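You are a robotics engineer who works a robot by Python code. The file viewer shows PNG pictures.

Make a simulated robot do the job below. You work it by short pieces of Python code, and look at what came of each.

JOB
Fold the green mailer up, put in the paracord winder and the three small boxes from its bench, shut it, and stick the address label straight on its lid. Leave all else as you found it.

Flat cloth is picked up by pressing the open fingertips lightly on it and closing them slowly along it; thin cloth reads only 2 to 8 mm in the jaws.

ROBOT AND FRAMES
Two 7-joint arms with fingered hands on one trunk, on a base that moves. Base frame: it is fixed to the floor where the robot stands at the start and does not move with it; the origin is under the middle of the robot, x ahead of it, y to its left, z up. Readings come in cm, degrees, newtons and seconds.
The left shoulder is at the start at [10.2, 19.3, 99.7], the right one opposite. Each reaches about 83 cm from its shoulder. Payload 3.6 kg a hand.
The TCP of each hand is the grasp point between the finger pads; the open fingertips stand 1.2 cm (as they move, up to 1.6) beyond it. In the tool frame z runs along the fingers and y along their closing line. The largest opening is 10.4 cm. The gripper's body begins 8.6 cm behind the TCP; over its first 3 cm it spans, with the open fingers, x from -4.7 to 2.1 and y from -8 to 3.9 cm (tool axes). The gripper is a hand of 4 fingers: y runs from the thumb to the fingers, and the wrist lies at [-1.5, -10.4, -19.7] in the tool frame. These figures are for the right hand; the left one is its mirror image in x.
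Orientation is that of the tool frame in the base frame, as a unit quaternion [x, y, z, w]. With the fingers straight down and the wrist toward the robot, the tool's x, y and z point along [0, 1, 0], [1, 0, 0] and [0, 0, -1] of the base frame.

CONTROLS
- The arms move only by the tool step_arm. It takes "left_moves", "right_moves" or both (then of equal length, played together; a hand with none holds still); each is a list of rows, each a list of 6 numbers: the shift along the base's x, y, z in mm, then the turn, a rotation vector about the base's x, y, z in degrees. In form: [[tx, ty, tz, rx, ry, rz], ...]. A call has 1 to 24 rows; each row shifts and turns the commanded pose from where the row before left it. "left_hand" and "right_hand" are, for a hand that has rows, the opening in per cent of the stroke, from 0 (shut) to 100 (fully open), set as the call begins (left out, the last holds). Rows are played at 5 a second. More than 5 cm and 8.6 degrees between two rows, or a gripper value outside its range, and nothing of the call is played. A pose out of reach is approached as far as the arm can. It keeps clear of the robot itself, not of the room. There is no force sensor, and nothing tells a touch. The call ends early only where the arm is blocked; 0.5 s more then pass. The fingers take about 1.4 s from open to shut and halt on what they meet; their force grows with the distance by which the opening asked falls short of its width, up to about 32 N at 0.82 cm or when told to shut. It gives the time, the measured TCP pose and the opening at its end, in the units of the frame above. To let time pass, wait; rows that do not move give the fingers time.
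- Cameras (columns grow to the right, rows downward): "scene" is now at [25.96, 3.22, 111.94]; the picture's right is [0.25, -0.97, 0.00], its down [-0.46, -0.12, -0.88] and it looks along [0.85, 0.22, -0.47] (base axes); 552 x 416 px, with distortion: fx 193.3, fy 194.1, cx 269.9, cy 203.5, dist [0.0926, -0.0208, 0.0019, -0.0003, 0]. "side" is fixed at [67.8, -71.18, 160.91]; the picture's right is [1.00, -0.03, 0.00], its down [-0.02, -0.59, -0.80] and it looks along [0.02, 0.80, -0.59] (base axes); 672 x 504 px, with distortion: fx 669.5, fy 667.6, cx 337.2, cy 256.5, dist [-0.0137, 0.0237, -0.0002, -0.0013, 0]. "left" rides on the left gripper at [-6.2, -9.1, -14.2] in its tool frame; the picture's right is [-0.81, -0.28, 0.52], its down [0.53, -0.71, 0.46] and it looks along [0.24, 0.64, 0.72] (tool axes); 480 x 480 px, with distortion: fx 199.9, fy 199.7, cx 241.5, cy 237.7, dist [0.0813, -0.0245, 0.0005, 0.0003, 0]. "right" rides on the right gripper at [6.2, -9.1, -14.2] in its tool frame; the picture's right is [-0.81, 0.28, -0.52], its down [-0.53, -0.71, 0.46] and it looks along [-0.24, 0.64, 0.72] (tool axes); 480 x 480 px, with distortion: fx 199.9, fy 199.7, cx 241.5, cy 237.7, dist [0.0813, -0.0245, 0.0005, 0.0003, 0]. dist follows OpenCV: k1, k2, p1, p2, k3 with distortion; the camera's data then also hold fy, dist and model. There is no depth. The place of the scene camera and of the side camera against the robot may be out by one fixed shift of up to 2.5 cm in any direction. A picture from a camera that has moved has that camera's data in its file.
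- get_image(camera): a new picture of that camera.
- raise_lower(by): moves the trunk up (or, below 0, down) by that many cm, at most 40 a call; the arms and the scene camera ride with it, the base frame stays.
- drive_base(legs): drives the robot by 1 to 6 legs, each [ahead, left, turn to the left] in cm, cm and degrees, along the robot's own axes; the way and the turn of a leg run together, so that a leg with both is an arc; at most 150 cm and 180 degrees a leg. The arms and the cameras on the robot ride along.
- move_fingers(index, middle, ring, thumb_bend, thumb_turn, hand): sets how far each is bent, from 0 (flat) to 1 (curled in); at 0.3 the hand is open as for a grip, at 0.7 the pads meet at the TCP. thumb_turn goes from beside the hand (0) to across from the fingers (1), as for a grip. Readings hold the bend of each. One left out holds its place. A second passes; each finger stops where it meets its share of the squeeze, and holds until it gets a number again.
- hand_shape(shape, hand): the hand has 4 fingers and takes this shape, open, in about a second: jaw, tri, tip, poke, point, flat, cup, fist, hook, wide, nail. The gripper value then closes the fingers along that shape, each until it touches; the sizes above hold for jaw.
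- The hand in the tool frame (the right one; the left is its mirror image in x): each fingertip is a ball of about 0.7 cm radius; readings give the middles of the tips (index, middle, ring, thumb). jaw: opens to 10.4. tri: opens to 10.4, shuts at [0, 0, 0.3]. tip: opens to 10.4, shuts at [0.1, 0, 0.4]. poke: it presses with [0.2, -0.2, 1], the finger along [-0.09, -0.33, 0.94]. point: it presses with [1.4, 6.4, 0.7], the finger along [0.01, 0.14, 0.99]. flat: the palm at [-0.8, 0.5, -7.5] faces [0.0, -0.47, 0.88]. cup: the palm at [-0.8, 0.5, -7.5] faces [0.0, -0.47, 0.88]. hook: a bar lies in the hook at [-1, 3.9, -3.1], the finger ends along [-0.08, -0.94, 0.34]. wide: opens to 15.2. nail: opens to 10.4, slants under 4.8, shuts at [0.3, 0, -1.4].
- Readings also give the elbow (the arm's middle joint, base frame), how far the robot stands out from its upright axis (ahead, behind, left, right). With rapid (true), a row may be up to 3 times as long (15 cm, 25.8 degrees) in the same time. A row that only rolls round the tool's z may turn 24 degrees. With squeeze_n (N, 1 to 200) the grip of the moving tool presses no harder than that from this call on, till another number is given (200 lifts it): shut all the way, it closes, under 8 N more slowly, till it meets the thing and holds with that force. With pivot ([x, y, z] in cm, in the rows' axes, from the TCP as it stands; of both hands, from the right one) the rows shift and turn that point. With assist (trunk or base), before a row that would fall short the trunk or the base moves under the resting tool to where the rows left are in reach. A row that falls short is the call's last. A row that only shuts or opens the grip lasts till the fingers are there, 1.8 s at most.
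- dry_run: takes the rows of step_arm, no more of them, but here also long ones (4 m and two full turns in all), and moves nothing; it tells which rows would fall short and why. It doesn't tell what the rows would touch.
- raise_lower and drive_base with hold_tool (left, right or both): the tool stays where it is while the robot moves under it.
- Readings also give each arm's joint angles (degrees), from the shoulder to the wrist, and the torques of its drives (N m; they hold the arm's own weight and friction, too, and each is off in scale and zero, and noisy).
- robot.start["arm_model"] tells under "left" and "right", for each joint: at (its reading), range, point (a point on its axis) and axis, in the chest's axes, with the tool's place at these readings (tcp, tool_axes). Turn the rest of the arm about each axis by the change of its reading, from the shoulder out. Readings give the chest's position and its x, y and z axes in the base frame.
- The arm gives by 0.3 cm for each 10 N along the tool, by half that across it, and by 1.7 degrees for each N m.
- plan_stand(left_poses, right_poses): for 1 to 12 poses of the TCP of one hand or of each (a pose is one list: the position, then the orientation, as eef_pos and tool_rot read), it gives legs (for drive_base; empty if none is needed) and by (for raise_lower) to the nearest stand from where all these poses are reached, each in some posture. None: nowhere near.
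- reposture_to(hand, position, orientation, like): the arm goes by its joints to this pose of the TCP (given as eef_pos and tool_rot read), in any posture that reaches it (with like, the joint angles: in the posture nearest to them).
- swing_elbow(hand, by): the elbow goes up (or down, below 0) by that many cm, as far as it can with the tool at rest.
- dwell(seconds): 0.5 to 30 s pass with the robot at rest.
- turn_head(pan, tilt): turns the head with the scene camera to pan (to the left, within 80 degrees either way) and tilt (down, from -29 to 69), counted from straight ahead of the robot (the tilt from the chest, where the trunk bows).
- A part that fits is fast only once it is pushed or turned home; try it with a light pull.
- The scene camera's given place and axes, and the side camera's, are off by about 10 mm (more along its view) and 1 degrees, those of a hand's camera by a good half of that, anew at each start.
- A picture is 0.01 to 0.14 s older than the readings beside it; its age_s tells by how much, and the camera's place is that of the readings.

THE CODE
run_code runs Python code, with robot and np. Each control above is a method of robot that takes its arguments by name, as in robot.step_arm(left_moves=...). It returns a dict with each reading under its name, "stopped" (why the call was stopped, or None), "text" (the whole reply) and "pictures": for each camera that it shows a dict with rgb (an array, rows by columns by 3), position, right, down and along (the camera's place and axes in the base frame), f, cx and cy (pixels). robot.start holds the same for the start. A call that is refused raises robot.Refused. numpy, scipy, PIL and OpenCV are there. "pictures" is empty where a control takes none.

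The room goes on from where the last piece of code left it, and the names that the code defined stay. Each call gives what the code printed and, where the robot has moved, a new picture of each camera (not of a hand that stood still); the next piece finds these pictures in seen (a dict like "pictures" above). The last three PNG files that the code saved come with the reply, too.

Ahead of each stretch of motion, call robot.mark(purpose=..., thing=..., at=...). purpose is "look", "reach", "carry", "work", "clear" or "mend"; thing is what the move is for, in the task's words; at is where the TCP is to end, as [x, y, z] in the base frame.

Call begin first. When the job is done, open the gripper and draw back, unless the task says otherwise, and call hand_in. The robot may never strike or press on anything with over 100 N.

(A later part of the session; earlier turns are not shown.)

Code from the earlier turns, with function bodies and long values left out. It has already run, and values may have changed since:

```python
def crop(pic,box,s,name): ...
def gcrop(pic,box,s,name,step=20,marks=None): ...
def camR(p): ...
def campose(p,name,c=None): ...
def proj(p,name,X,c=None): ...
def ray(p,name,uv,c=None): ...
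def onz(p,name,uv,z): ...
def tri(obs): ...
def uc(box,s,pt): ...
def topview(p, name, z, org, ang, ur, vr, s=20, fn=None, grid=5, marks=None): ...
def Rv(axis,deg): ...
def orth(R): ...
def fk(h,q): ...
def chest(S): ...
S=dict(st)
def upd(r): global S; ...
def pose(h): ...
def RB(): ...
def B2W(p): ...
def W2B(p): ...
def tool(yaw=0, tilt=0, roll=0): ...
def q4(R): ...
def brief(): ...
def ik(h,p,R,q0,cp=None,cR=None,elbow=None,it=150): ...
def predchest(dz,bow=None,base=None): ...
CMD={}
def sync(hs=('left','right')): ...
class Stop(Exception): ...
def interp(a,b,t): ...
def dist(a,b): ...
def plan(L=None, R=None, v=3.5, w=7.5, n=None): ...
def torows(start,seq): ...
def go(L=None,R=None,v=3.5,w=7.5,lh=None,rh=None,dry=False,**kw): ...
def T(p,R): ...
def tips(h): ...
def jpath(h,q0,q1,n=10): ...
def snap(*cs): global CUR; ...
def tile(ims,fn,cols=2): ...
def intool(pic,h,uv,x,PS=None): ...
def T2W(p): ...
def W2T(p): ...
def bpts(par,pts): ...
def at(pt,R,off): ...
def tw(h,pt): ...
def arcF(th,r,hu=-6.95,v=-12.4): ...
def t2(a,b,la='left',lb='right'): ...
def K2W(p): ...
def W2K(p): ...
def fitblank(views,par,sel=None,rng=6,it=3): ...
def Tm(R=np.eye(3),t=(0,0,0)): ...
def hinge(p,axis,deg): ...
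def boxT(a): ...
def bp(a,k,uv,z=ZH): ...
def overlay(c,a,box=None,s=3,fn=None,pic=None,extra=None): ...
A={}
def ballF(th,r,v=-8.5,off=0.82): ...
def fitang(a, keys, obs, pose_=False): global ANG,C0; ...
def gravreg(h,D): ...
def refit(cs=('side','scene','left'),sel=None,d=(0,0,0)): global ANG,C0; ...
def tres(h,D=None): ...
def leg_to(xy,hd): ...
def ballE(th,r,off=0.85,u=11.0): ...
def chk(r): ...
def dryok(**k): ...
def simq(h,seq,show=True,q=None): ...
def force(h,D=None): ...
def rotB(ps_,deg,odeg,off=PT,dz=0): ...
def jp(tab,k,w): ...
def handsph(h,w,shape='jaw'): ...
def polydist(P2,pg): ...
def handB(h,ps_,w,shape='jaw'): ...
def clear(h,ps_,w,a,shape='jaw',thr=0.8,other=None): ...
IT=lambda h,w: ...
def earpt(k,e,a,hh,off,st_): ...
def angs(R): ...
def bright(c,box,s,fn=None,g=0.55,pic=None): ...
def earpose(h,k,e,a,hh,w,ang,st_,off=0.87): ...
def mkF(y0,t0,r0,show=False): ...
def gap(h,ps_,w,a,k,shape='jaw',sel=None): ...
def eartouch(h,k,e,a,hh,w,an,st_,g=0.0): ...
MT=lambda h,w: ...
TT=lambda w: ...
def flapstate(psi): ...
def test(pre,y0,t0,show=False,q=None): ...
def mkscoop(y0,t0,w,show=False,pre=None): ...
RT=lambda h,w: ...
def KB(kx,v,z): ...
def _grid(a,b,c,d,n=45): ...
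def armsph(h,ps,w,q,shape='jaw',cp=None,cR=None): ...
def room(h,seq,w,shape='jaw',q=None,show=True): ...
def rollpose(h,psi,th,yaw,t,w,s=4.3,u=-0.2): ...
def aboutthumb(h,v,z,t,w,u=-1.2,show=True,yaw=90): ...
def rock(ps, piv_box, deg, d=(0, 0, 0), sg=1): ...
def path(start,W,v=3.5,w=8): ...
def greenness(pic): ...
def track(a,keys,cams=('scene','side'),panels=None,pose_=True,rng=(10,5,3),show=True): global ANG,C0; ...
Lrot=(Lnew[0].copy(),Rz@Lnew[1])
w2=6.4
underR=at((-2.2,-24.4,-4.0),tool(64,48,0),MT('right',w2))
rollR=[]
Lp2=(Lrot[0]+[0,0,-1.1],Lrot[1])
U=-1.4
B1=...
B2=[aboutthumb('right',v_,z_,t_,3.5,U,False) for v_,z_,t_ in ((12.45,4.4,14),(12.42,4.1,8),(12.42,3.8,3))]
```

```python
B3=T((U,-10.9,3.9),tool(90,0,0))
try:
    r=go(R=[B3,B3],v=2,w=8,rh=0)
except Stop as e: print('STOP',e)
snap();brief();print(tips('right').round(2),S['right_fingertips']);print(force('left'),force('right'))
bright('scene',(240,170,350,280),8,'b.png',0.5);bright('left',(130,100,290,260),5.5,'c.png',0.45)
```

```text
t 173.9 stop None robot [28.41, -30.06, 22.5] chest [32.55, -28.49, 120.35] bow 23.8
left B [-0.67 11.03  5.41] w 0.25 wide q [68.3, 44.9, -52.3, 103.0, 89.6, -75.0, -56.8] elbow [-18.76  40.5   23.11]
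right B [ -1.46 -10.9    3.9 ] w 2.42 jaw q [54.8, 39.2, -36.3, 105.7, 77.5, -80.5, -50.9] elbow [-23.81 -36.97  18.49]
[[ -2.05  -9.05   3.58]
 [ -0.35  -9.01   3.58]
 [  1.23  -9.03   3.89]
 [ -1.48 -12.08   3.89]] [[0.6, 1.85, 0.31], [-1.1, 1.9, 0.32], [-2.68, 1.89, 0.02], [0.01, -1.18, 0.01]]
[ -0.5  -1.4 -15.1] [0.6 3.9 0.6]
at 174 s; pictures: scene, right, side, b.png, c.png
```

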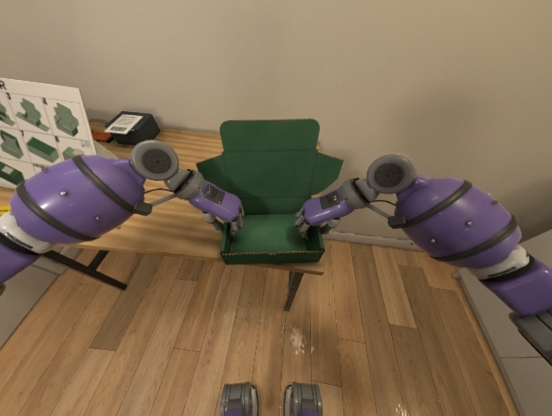

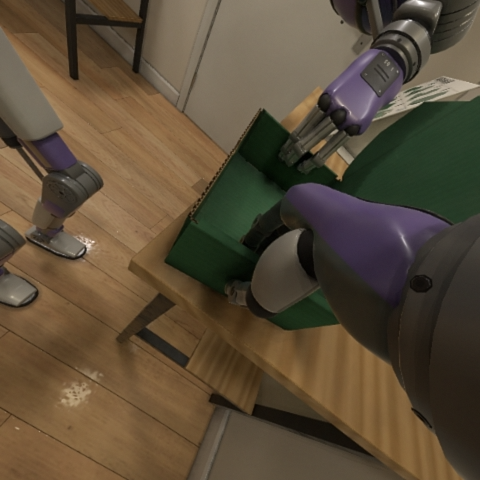

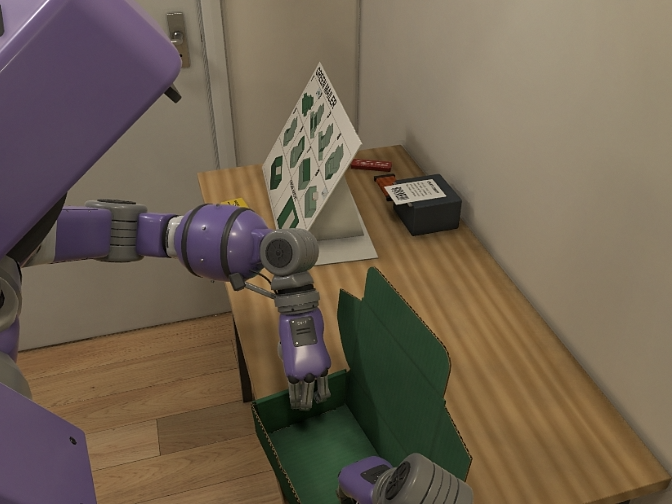

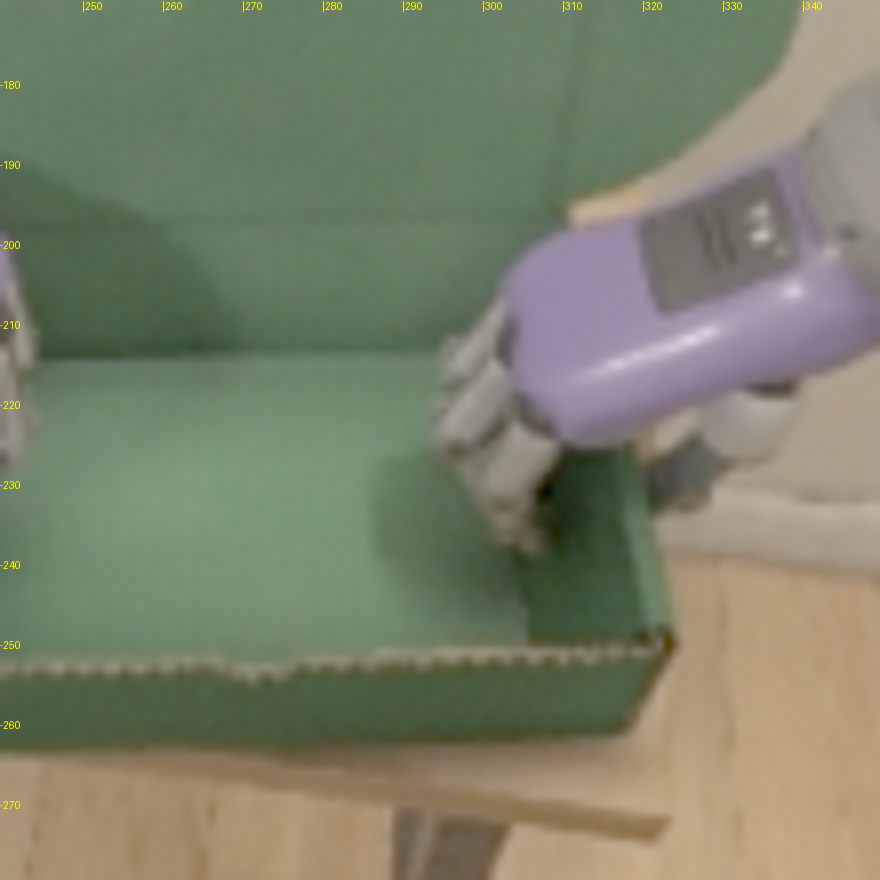

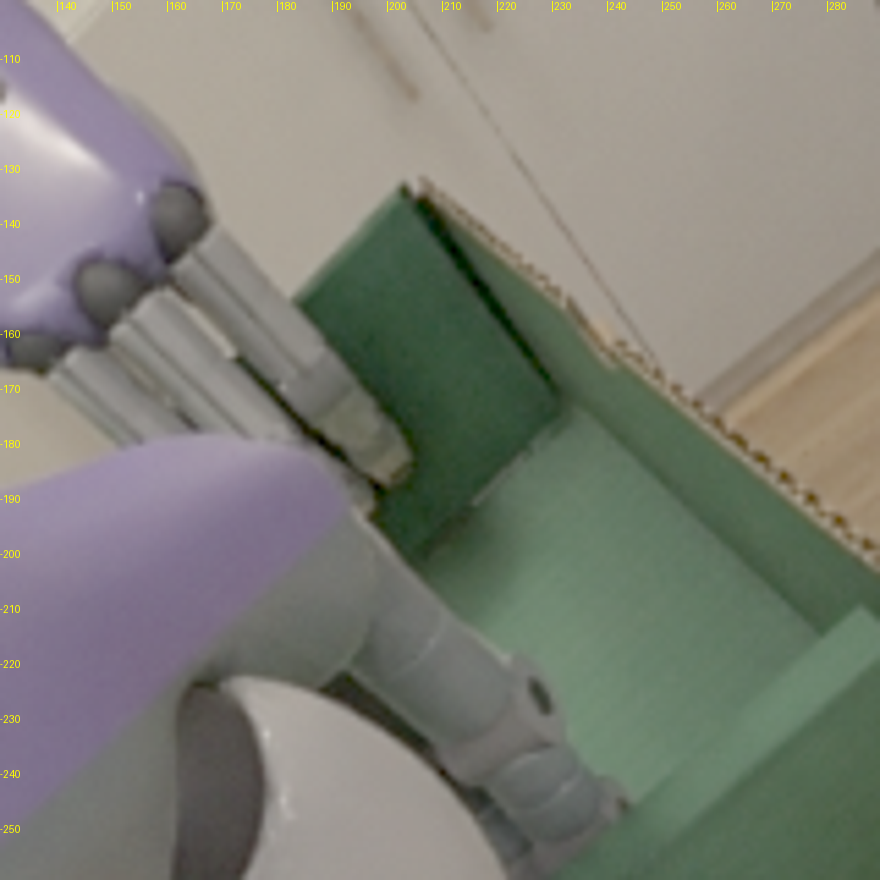

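```python
k1=rock(B3,(U,-11.5,3.9),7,(0,-0.2,-0.05),-1);k2=rock(B3,(U,-11.5,3.9),14,(0,-0.5,-0.1),-1);print(angs(k2[1]),W2B(k2[0]))
try:
    r=go(R=[k1,k2,k2],v=2,w=8,rh=0)
except Stop as e: print('STOP',e)
snap();brief();print(tips('right').round(2),S['right_fingertips']);print(force('left'),force('right'))
bright('scene',(240,170,350,280),8,'b.png',0.5);bright('left',(130,100,290,260),5.5,'c.png',0.45)
```

```text
[90. 14.  0.] [ -1.4  -11.42   3.95]
t 175.4 stop None robot [28.41, -30.06, 22.5] chest [32.56, -28.46, 120.35] bow 23.8
left B [-0.78 10.96  5.39] w 0.25 wide q [68.3, 45.0, -52.3, 103.0, 89.7, -75.1, -56.8] elbow [-18.76  40.5   23.11]
right B [ -1.47 -11.36   3.82] w 1.22 jaw q [48.2, 40.6, -28.9, 100.5, 90.9, -75.5, -64.4] elbow [-26.37 -37.53  17.75]
[[ -2.26 -10.12   3.8 ]
 [ -0.43 -10.02   3.84]
 [  1.18  -9.97   4.17]
 [ -1.55 -11.91   3.6 ]] [[0.8, 1.2, 0.31], [-1.03, 1.31, 0.3], [-2.64, 1.44, 0.0], [0.08, -0.59, 0.08]]
[ -0.3  -2.  -14.6] [-1.5  4.2  0.6]
at 175 s; pictures: scene, right, side, b.png, c.png
```

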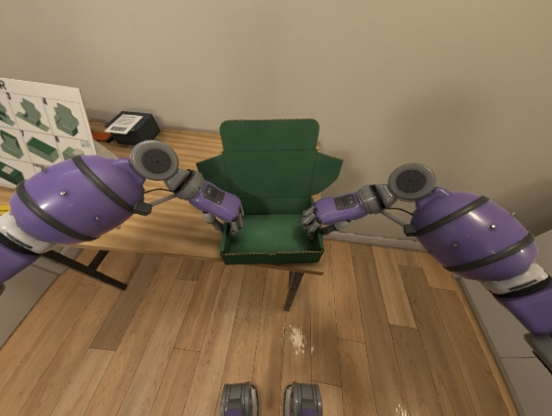

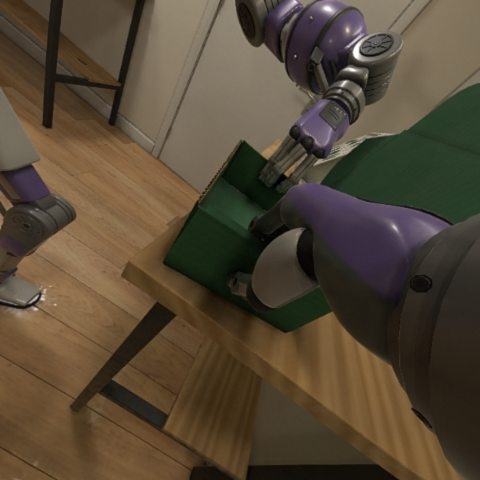

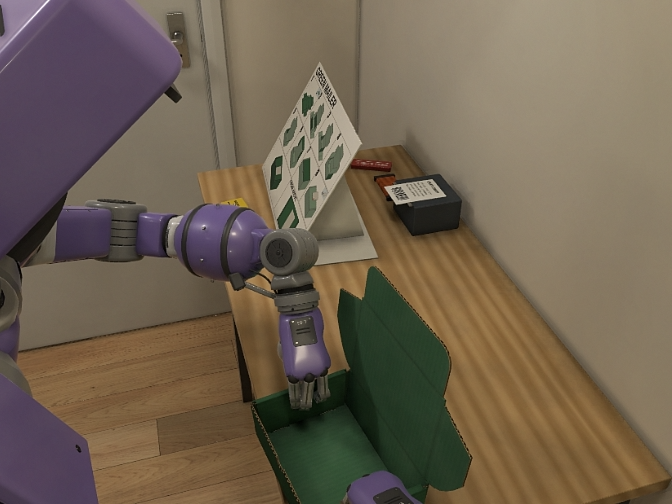

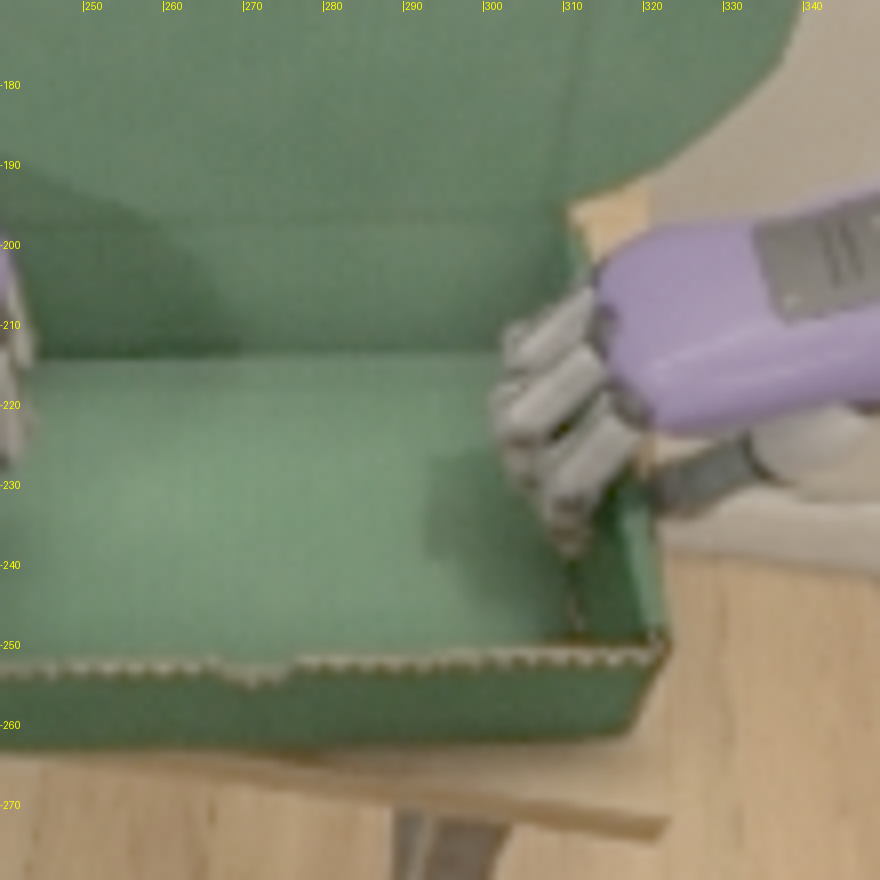

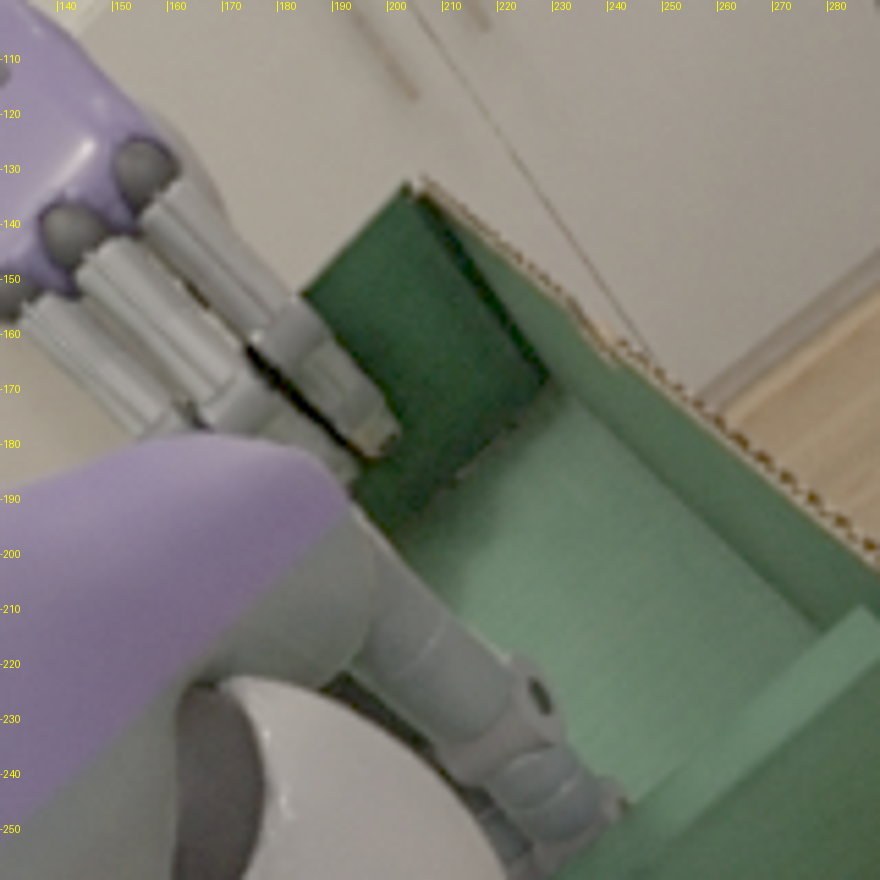

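```python
snap();brief()
tile([bright('scene',(150,80,450,380),2.6),bright('side',(230,230,480,480),3.1)],'a.png',2)
tile([bright('left',(0,0,480,480),1.6),bright('right',(0,0,480,480),1.6)],'b.png',2)
```

```text
t 175.4 stop None robot [28.41, -30.06, 22.5] chest [32.56, -28.46, 120.35] bow 23.8
left B [-0.78 10.96  5.39] w 0.25 wide q [68.3, 45.0, -52.3, 103.0, 89.7, -75.1, -56.8] elbow [-18.76  40.5   23.11]
right B [ -1.47 -11.36   3.82] w 1.22 jaw q [48.2, 40.6, -28.9, 100.5, 90.9, -75.5, -64.4] elbow [-26.37 -37.53  17.75]
at 175 s; pictures: a.png, b.png
```

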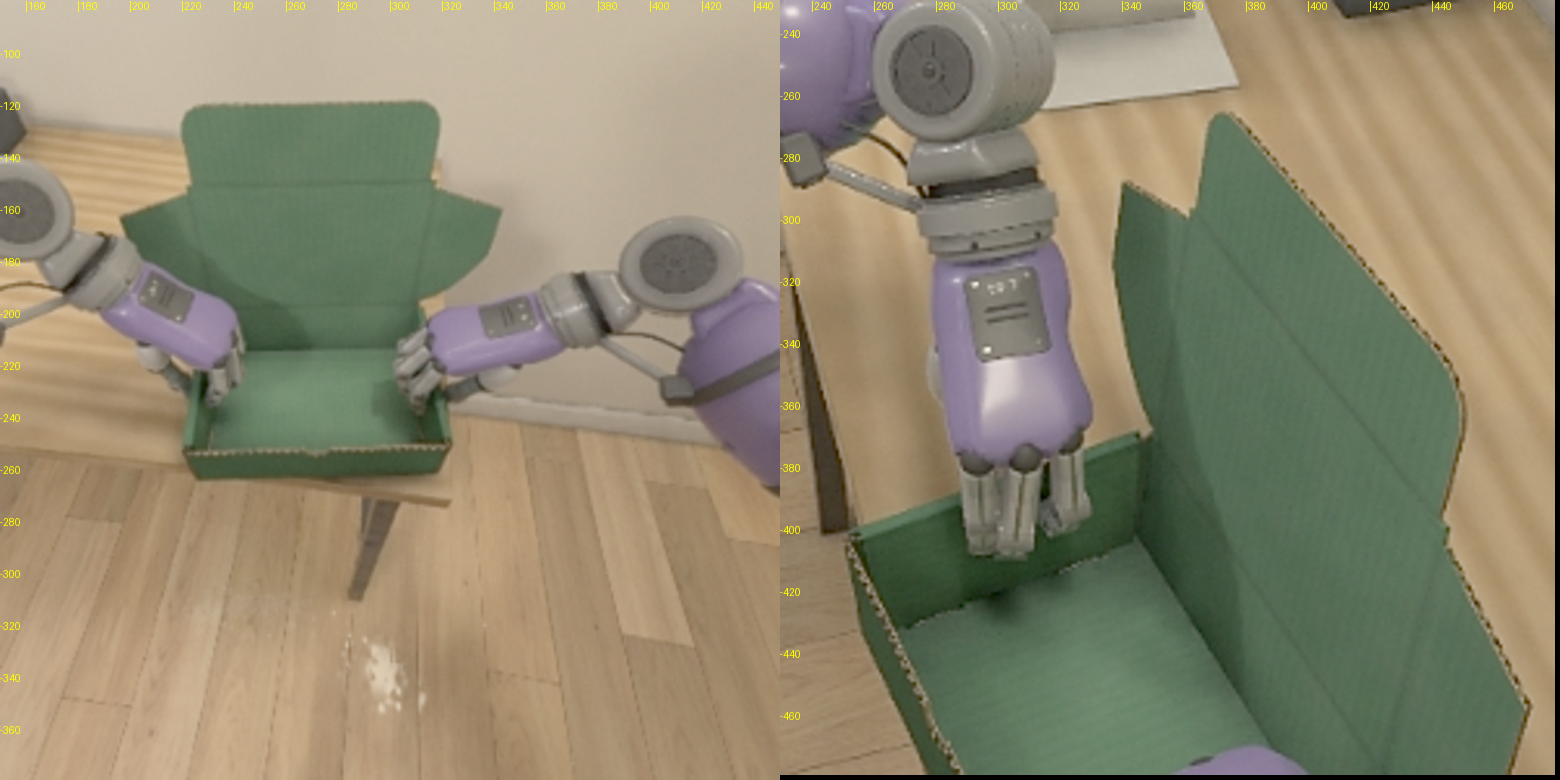

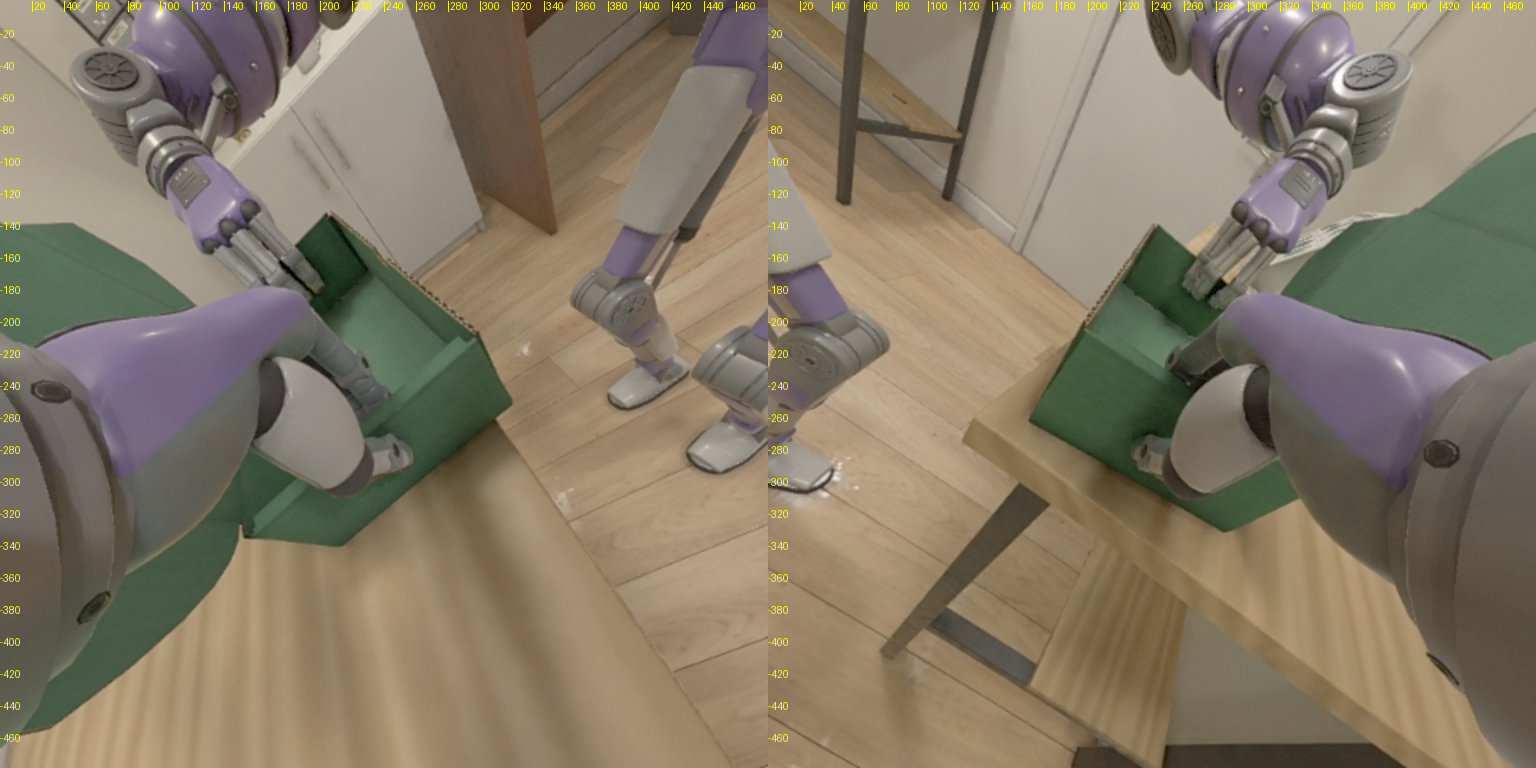

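```python
A.update(sR=90,iR=90)
print(tips('right'),angs(CMD['right'][1]),W2B(CMD['right'][0]),force('right'),force('left'))
print(S['right_finger bends'] if 'right_finger bends' in S else [k for k in S.keys()])
tile([bright('left',(170,120,290,240),6.5),bright('scene',(280,185,340,265),9.5)],'a.png',2)
k3=rock(CMD['right'],(U,-11.0,3.9),-17,d=(0,0.2,-0.6),sg=-1)
print(W2B(k3[0]),angs(k3[1]))
print(W2B(k3[0]+np.array(S['right_fingertips'])@k3[1].T))
```

```text
[[ -2.26 -10.12   3.8 ]
 [ -0.43 -10.02   3.84]
 [  1.18  -9.97   4.17]
 [ -1.55 -11.91   3.6 ]] [90. 14.  0.] [ -1.4  -11.42   3.95] [-1.5  4.2  0.6] [ -0.3  -2.  -14.6]
['stopped', 'text', 't', 'left_eef_pos', 'left_tool_rot', 'left_width', 'left_shape', 'left_bend', 'left_fingertips', 'left_joint angles', 'left_joint torques', 'left_elbow', 'right_eef_pos', 'right_tool_rot', 'right_width', 'right_shape', 'right_bend', 'right_fingertips', 'right_joint angles', 'right_joint torques', 'right_elbow', 'trunk travel left (down, up)', 'robot x, y, heading', 'stands out', 'chest position', 'chest axes', 'head pan, tilt', 'pictures', 'arm_model', 'cut short', "left joints allow a turn about the tool's z of", "right joints allow a turn about the tool's z of", 'left hand out of reach, approached as far as the arm can', 'right hand out of reach, approached as far as the arm can']
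[ -1.4  -11.19   3.47] [90. -3.  0.]
[[ -2.2  -10.     3.09]
 [ -0.37  -9.89   3.1 ]
 [  1.24  -9.75   3.39]
 [ -1.48 -11.78   3.42]]
at 175 s; pictures: a.png
```

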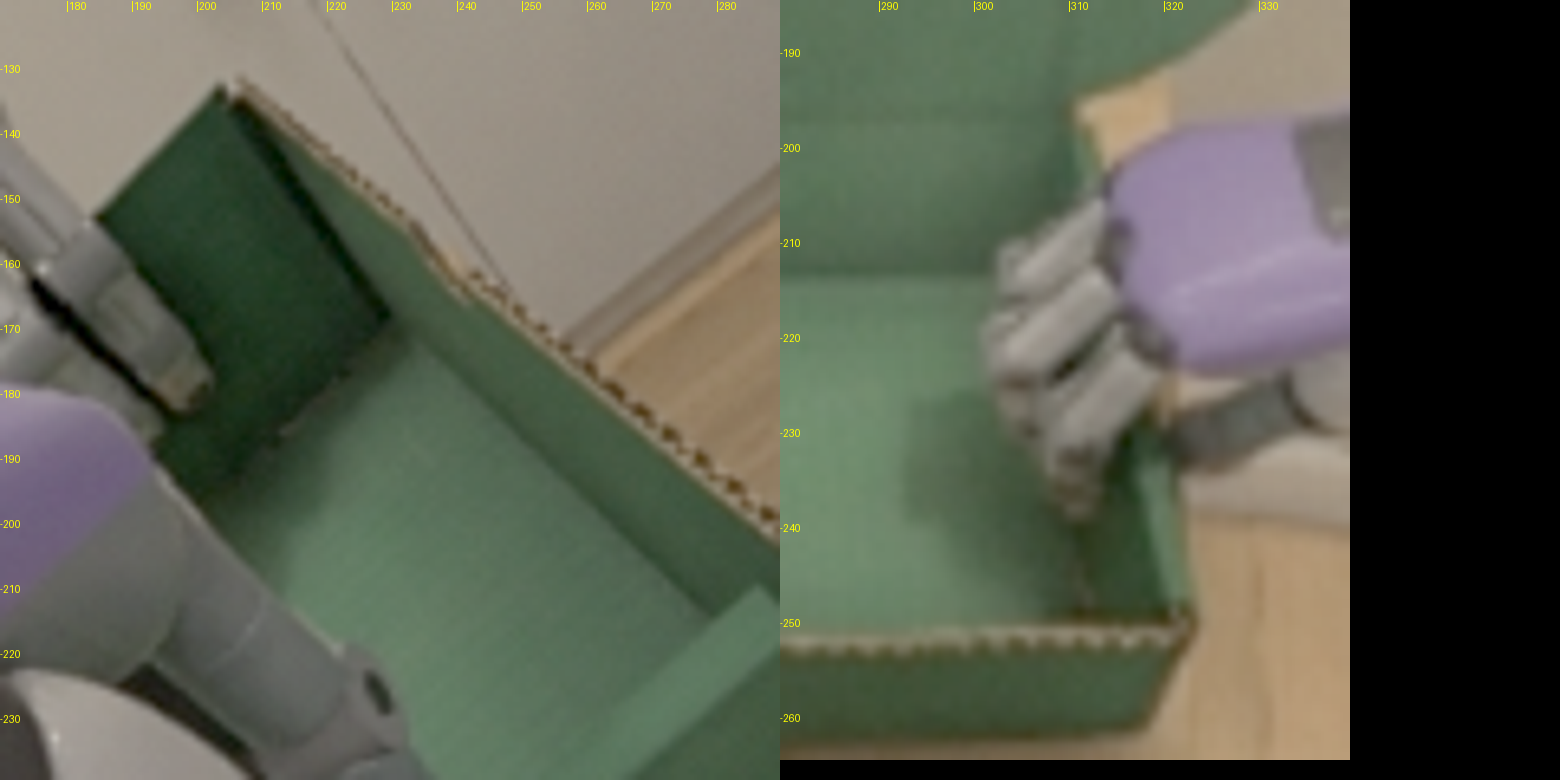

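```python
k3=rock(CMD['right'],(U,-11.0,3.9),-17,d=(0,0.12,-0.6),sg=-1)
robot.mark(purpose='work',thing='green mailer: right inner wall, tabs into slots',at=list(map(float,k3[0].round(1))))
try:
    r=go(R=[k3],v=1,w=4.5)
except Stop as e: print('STOP',e)
brief();print(tips('right'),force('right'),force('left'))
snap()
tile([bright('left',(170,120,290,240),6.5),bright('scene',(280,185,340,265),9.5)],'a.png',2)
```

```text
t 176.7 stop None robot [28.41, -30.06, 22.5] chest [32.51, -28.46, 120.35] bow 23.8
left B [-0.79 10.95  5.39] w 0.25 wide q [68.3, 44.9, -52.4, 103.0, 89.6, -75.1, -56.8] elbow [-18.99  40.22  23.03]
right B [ -1.41 -11.25   3.8 ] w 1.19 jaw q [56.3, 39.1, -38.0, 106.0, 75.6, -81.9, -49.4] elbow [-23.3  -36.78  18.7 ]
[[ -2.26 -10.16   3.53]
 [ -0.38  -9.96   3.68]
 [  1.36 -10.16   3.83]
 [ -1.54 -11.97   3.76]] [-0.2  2.6 -7.7] [ -1.3  -1.9 -14.3]
at 177 s; pictures: scene, right, side, a.png
```

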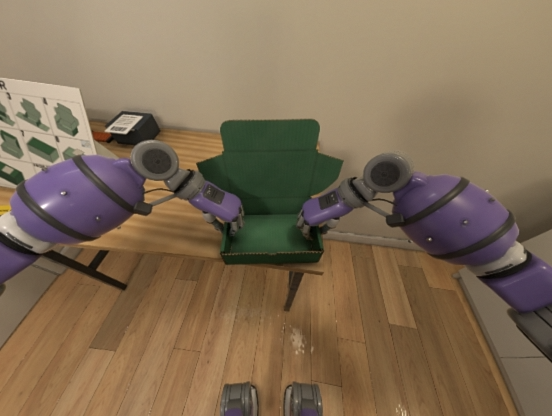

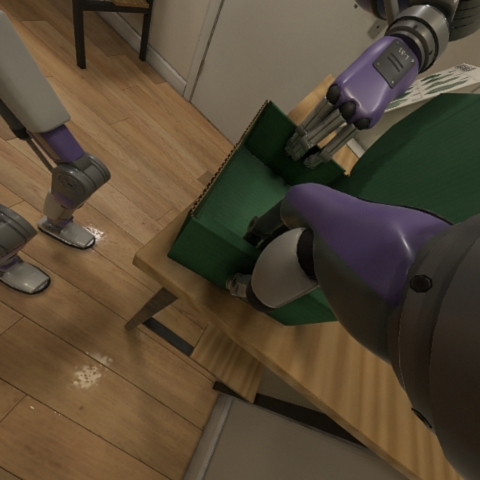

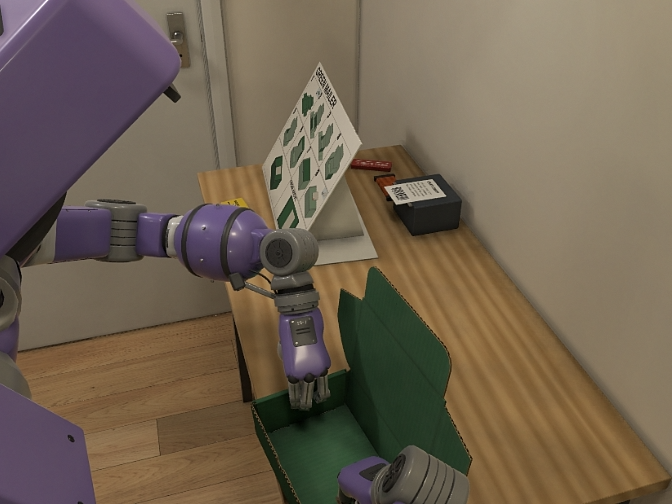

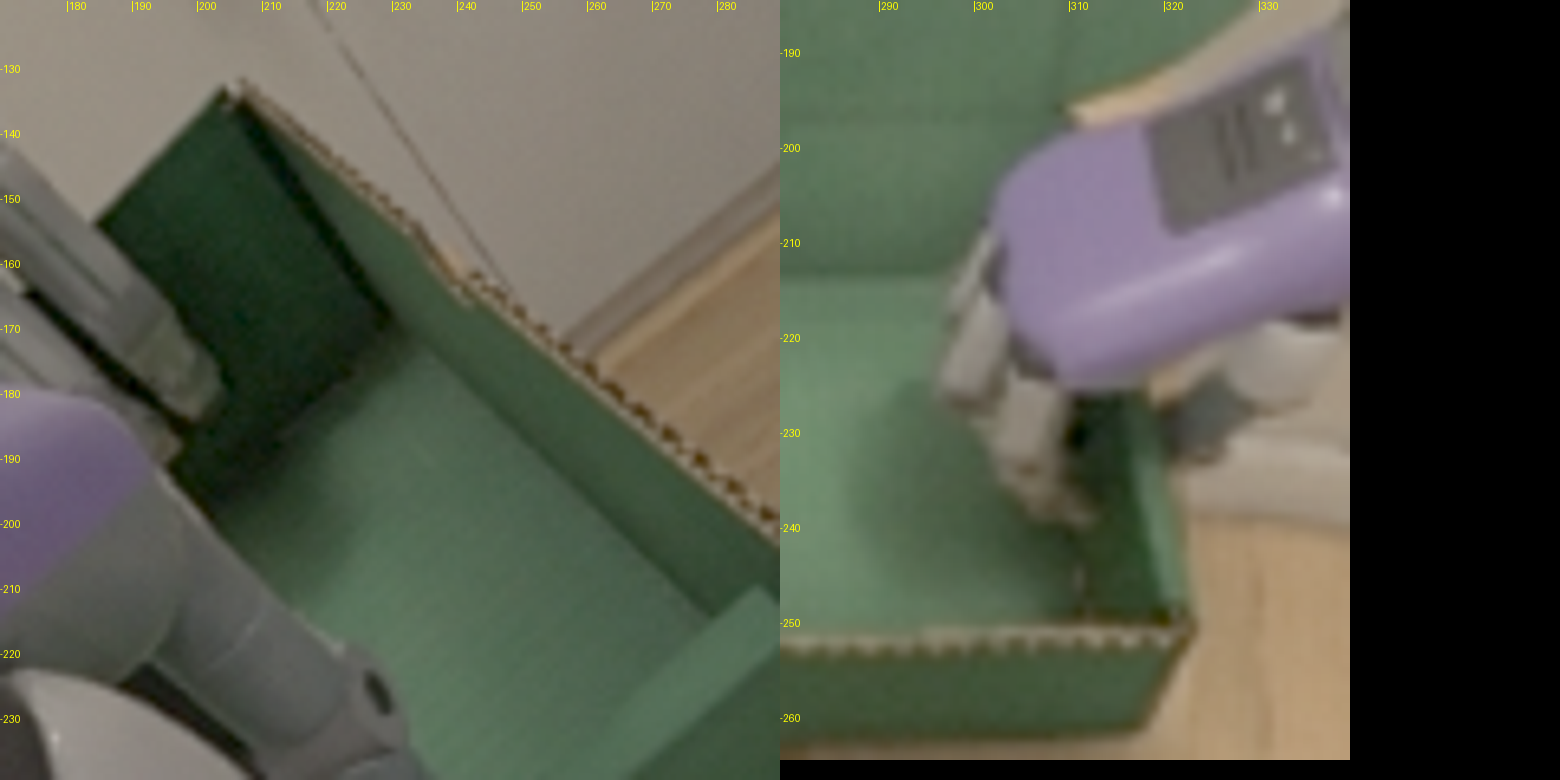

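```python
k4=T((U,-11.25,2.1),tool(90,2,0))
print(clear('right',k4,1.2,A,'jaw',0.3))
robot.mark(purpose='work',thing='green mailer: right inner wall, tabs into slots',at=list(map(float,k4[0].round(1))))
try:
    r=go(R=[k4],v=0.4,w=3,rh=0,squeeze_n=12)
except Stop as e: print('STOP',e)
brief();print(tips('right'),force('right'),force('left'))
snap()
tile([bright('left',(170,120,290,240),6.5),bright('scene',(280,185,340,265),9.5)],'a.png',2)
```

```text
ringtip/eBR:-0.2 midtip/eFR:-0.0 idxtip/eFR:0.0 ringtip/iR:0.1 idxtip/iR:0.1 midtip/iR:0.1 midtip/eBR:0.2 thtip/oR:0.2
t 178.0 stop None robot [28.42, -30.06, 22.5] chest [32.51, -28.47, 120.35] bow 23.8
left B [-0.78 10.96  5.39] w 0.25 wide q [68.3, 44.9, -52.3, 103.0, 89.6, -75.1, -56.8] elbow [-18.49  40.38  23.22]
right B [ -1.47 -11.25   2.3 ] w 1.36 jaw q [52.7, 39.6, -35.7, 103.3, 79.4, -77.8, -55.4] elbow [-24.39 -37.07  18.12]
[[ -2.09 -10.     2.1 ]
 [ -0.43  -9.96   2.3 ]
 [  1.21 -10.09   2.39]
 [ -1.49 -12.01   2.05]] [-0.1  2.9 -7.4] [ -1.2  -1.9 -14.6]
at 178 s; pictures: scene, right, side, a.png
```

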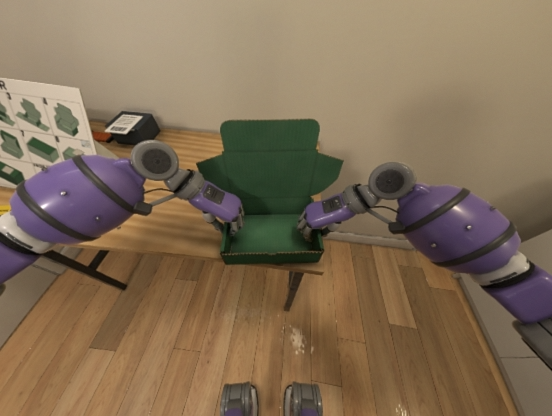

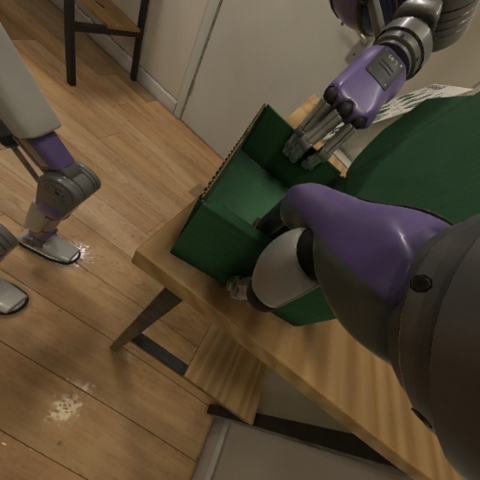

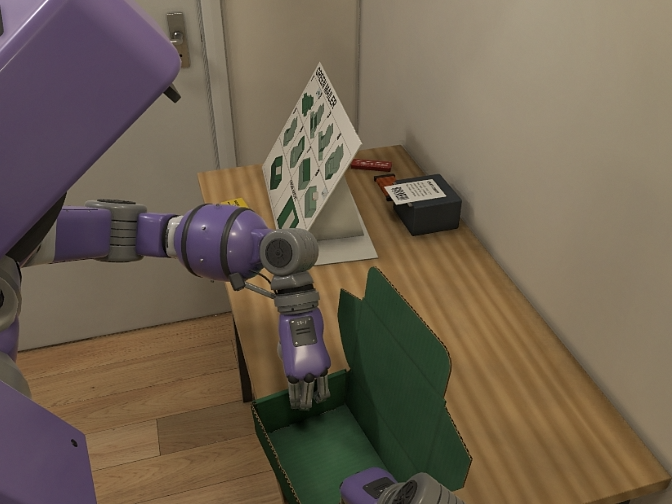

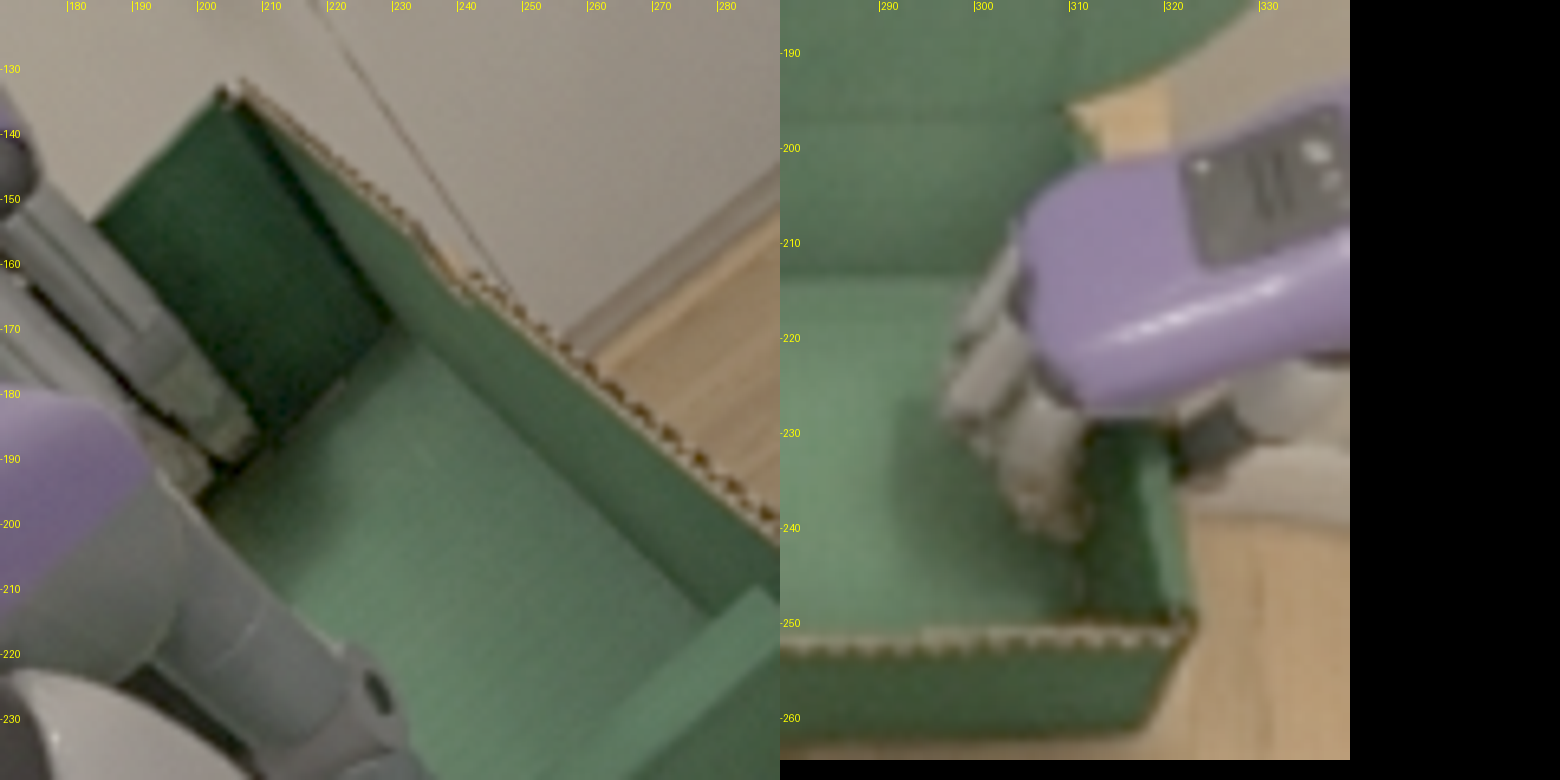

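```python
k5=T((U,-11.15,2.5),tool(90,2,0))
robot.mark(purpose='work',thing='green mailer: right inner wall, check that it holds',at=list(map(float,k5[0].round(1))))
try:
    r=go(R=[k5,k5],v=1,w=3,rh=30,squeeze_n=200)
except Stop as e: print('STOP',e)
brief();print(tips('right'),force('right'),force('left'))
snap()
tile([bright('left',(170,120,290,240),6.5),bright('scene',(280,185,340,265),9.5)],'a.png',2)
```

```text
t 178.9 stop None robot [28.41, -30.06, 22.5] chest [32.54, -28.44, 120.34] bow 23.8
left B [-0.78 10.96  5.39] w 0.25 wide q [68.3, 44.9, -52.3, 103.0, 89.6, -75.1, -56.8] elbow [-18.49  40.38  23.22]
right B [ -1.45 -11.12   2.35] w 2.33 jaw q [52.7, 39.5, -35.8, 103.5, 79.2, -77.9, -54.9] elbow [-24.9  -37.08  17.79]
[[ -2.11  -9.36   1.96]
 [ -0.35  -9.35   2.28]
 [  1.28  -9.31   2.53]
 [ -1.28 -12.63   2.09]] [-0.1  0.9  0.4] [ -0.6  -2.1 -14.8]
at 179 s; pictures: scene, right, side, a.png
```

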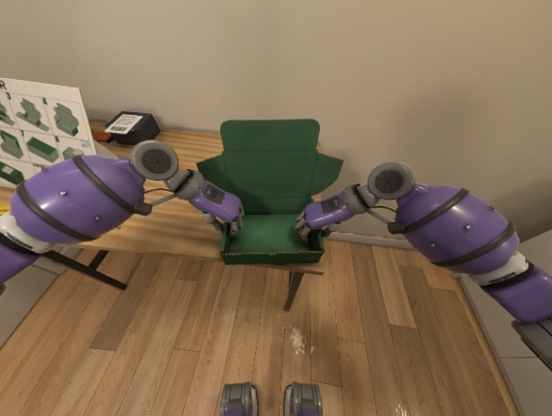

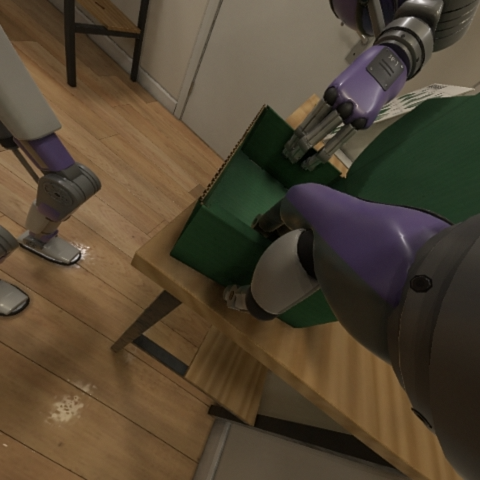

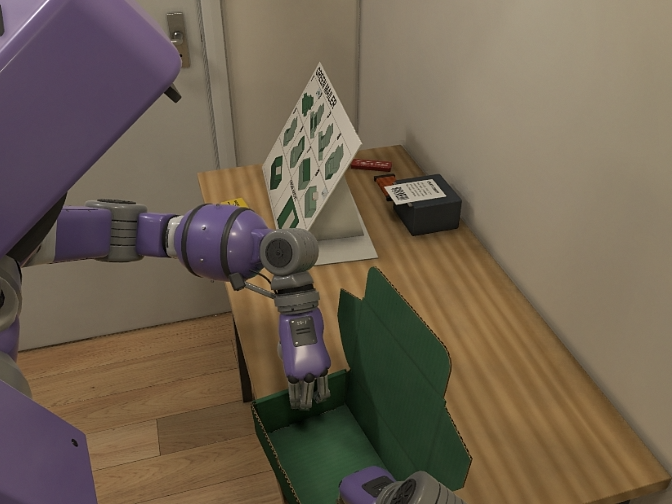

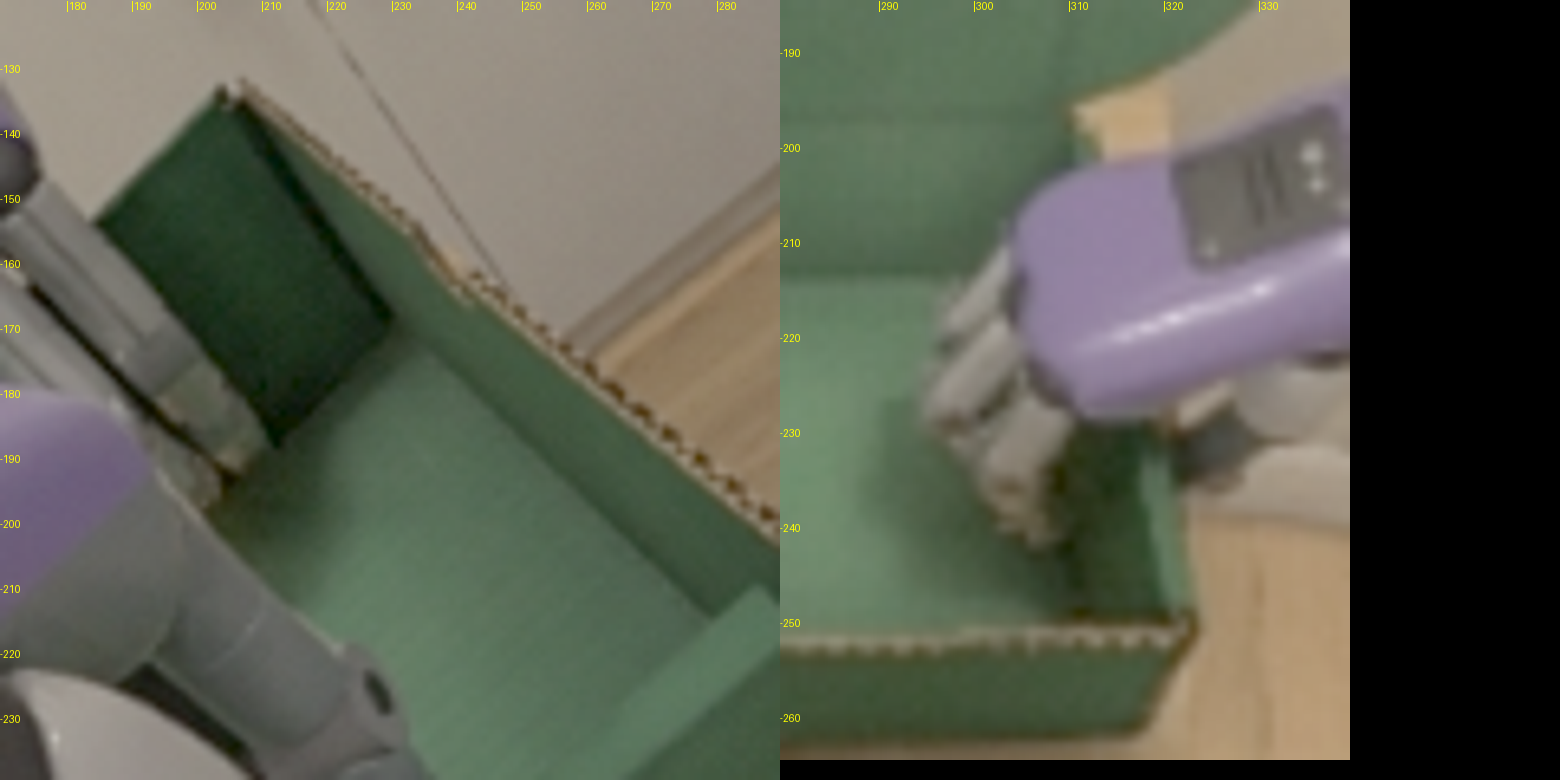

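```python
Rk=tool(90,8,0)
p1=T((U,-11.2,6.5),tool(90,4,0));p2=T((U,-11.5,9.2),tool(90,6,0))
p3=at((0,-11.1,9.1),Rk,MT('right',3.1));p4=at((0,-11.1,7.65),Rk,MT('right',3.1))
for p in (p1,p2,p3,p4): print(W2B(p[0]),clear('right',p,3.1,A,'jaw',0.4))
robot.mark(purpose='work',thing='green mailer: press the top of the right wall down',at=list(map(float,p4[0].round(1))))
try:
    r=go(R=[p1,p2,p3,p4],v=[2.2,2.7,2.2,0.6],w=4)
except Stop as e: print('STOP',e)
brief();print(tips('right'),force('right'),force('left'))
snap()
tile([bright('left',(150,110,290,250),5.5),bright('scene',(280,185,340,265),9.5)],'a.png',2)
```

```text
[ -1.4 -11.2   6.5] 
[ -1.4 -11.5   9.2] 
[ -1.1  -13.4    9.17] 
[ -1.1  -13.4    7.72] idxtip/sR:-0.7 midtip/sR:-0.7 idxtip/iR:-0.5 midtip/iR:-0.5 midtip/oR:-0.4 idxtip/oR:-0.4 ringtip/sR:-0.3 ringtip/iR:-0.2 ringtip/oR:-0.2 idxtip/eFR:0.3
t 181.0 stop None robot [28.41, -30.06, 22.5] chest [32.39, -28.5, 120.36] bow 23.8
left B [-0.79 10.96  5.39] w 0.25 wide q [68.3, 44.9, -52.4, 102.9, 89.6, -75.0, -56.9] elbow [-18.61  40.34  23.3 ]
right B [ -1.14 -13.32   8.59] w 3.24 jaw q [53.7, 43.6, -28.4, 105.2, 90.8, -81.0, -56.4] elbow [-24.94 -39.03  19.75]
[[ -1.7  -11.09   8.67]
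 [ -0.06 -11.07   8.69]
 [  1.66 -11.02   8.97]
 [ -1.08 -15.44   7.91]] [  1.1  -0.4 -15.8] [ -2.1  -1.4 -13.4]
at 181 s; pictures: scene, right, side, a.png
```

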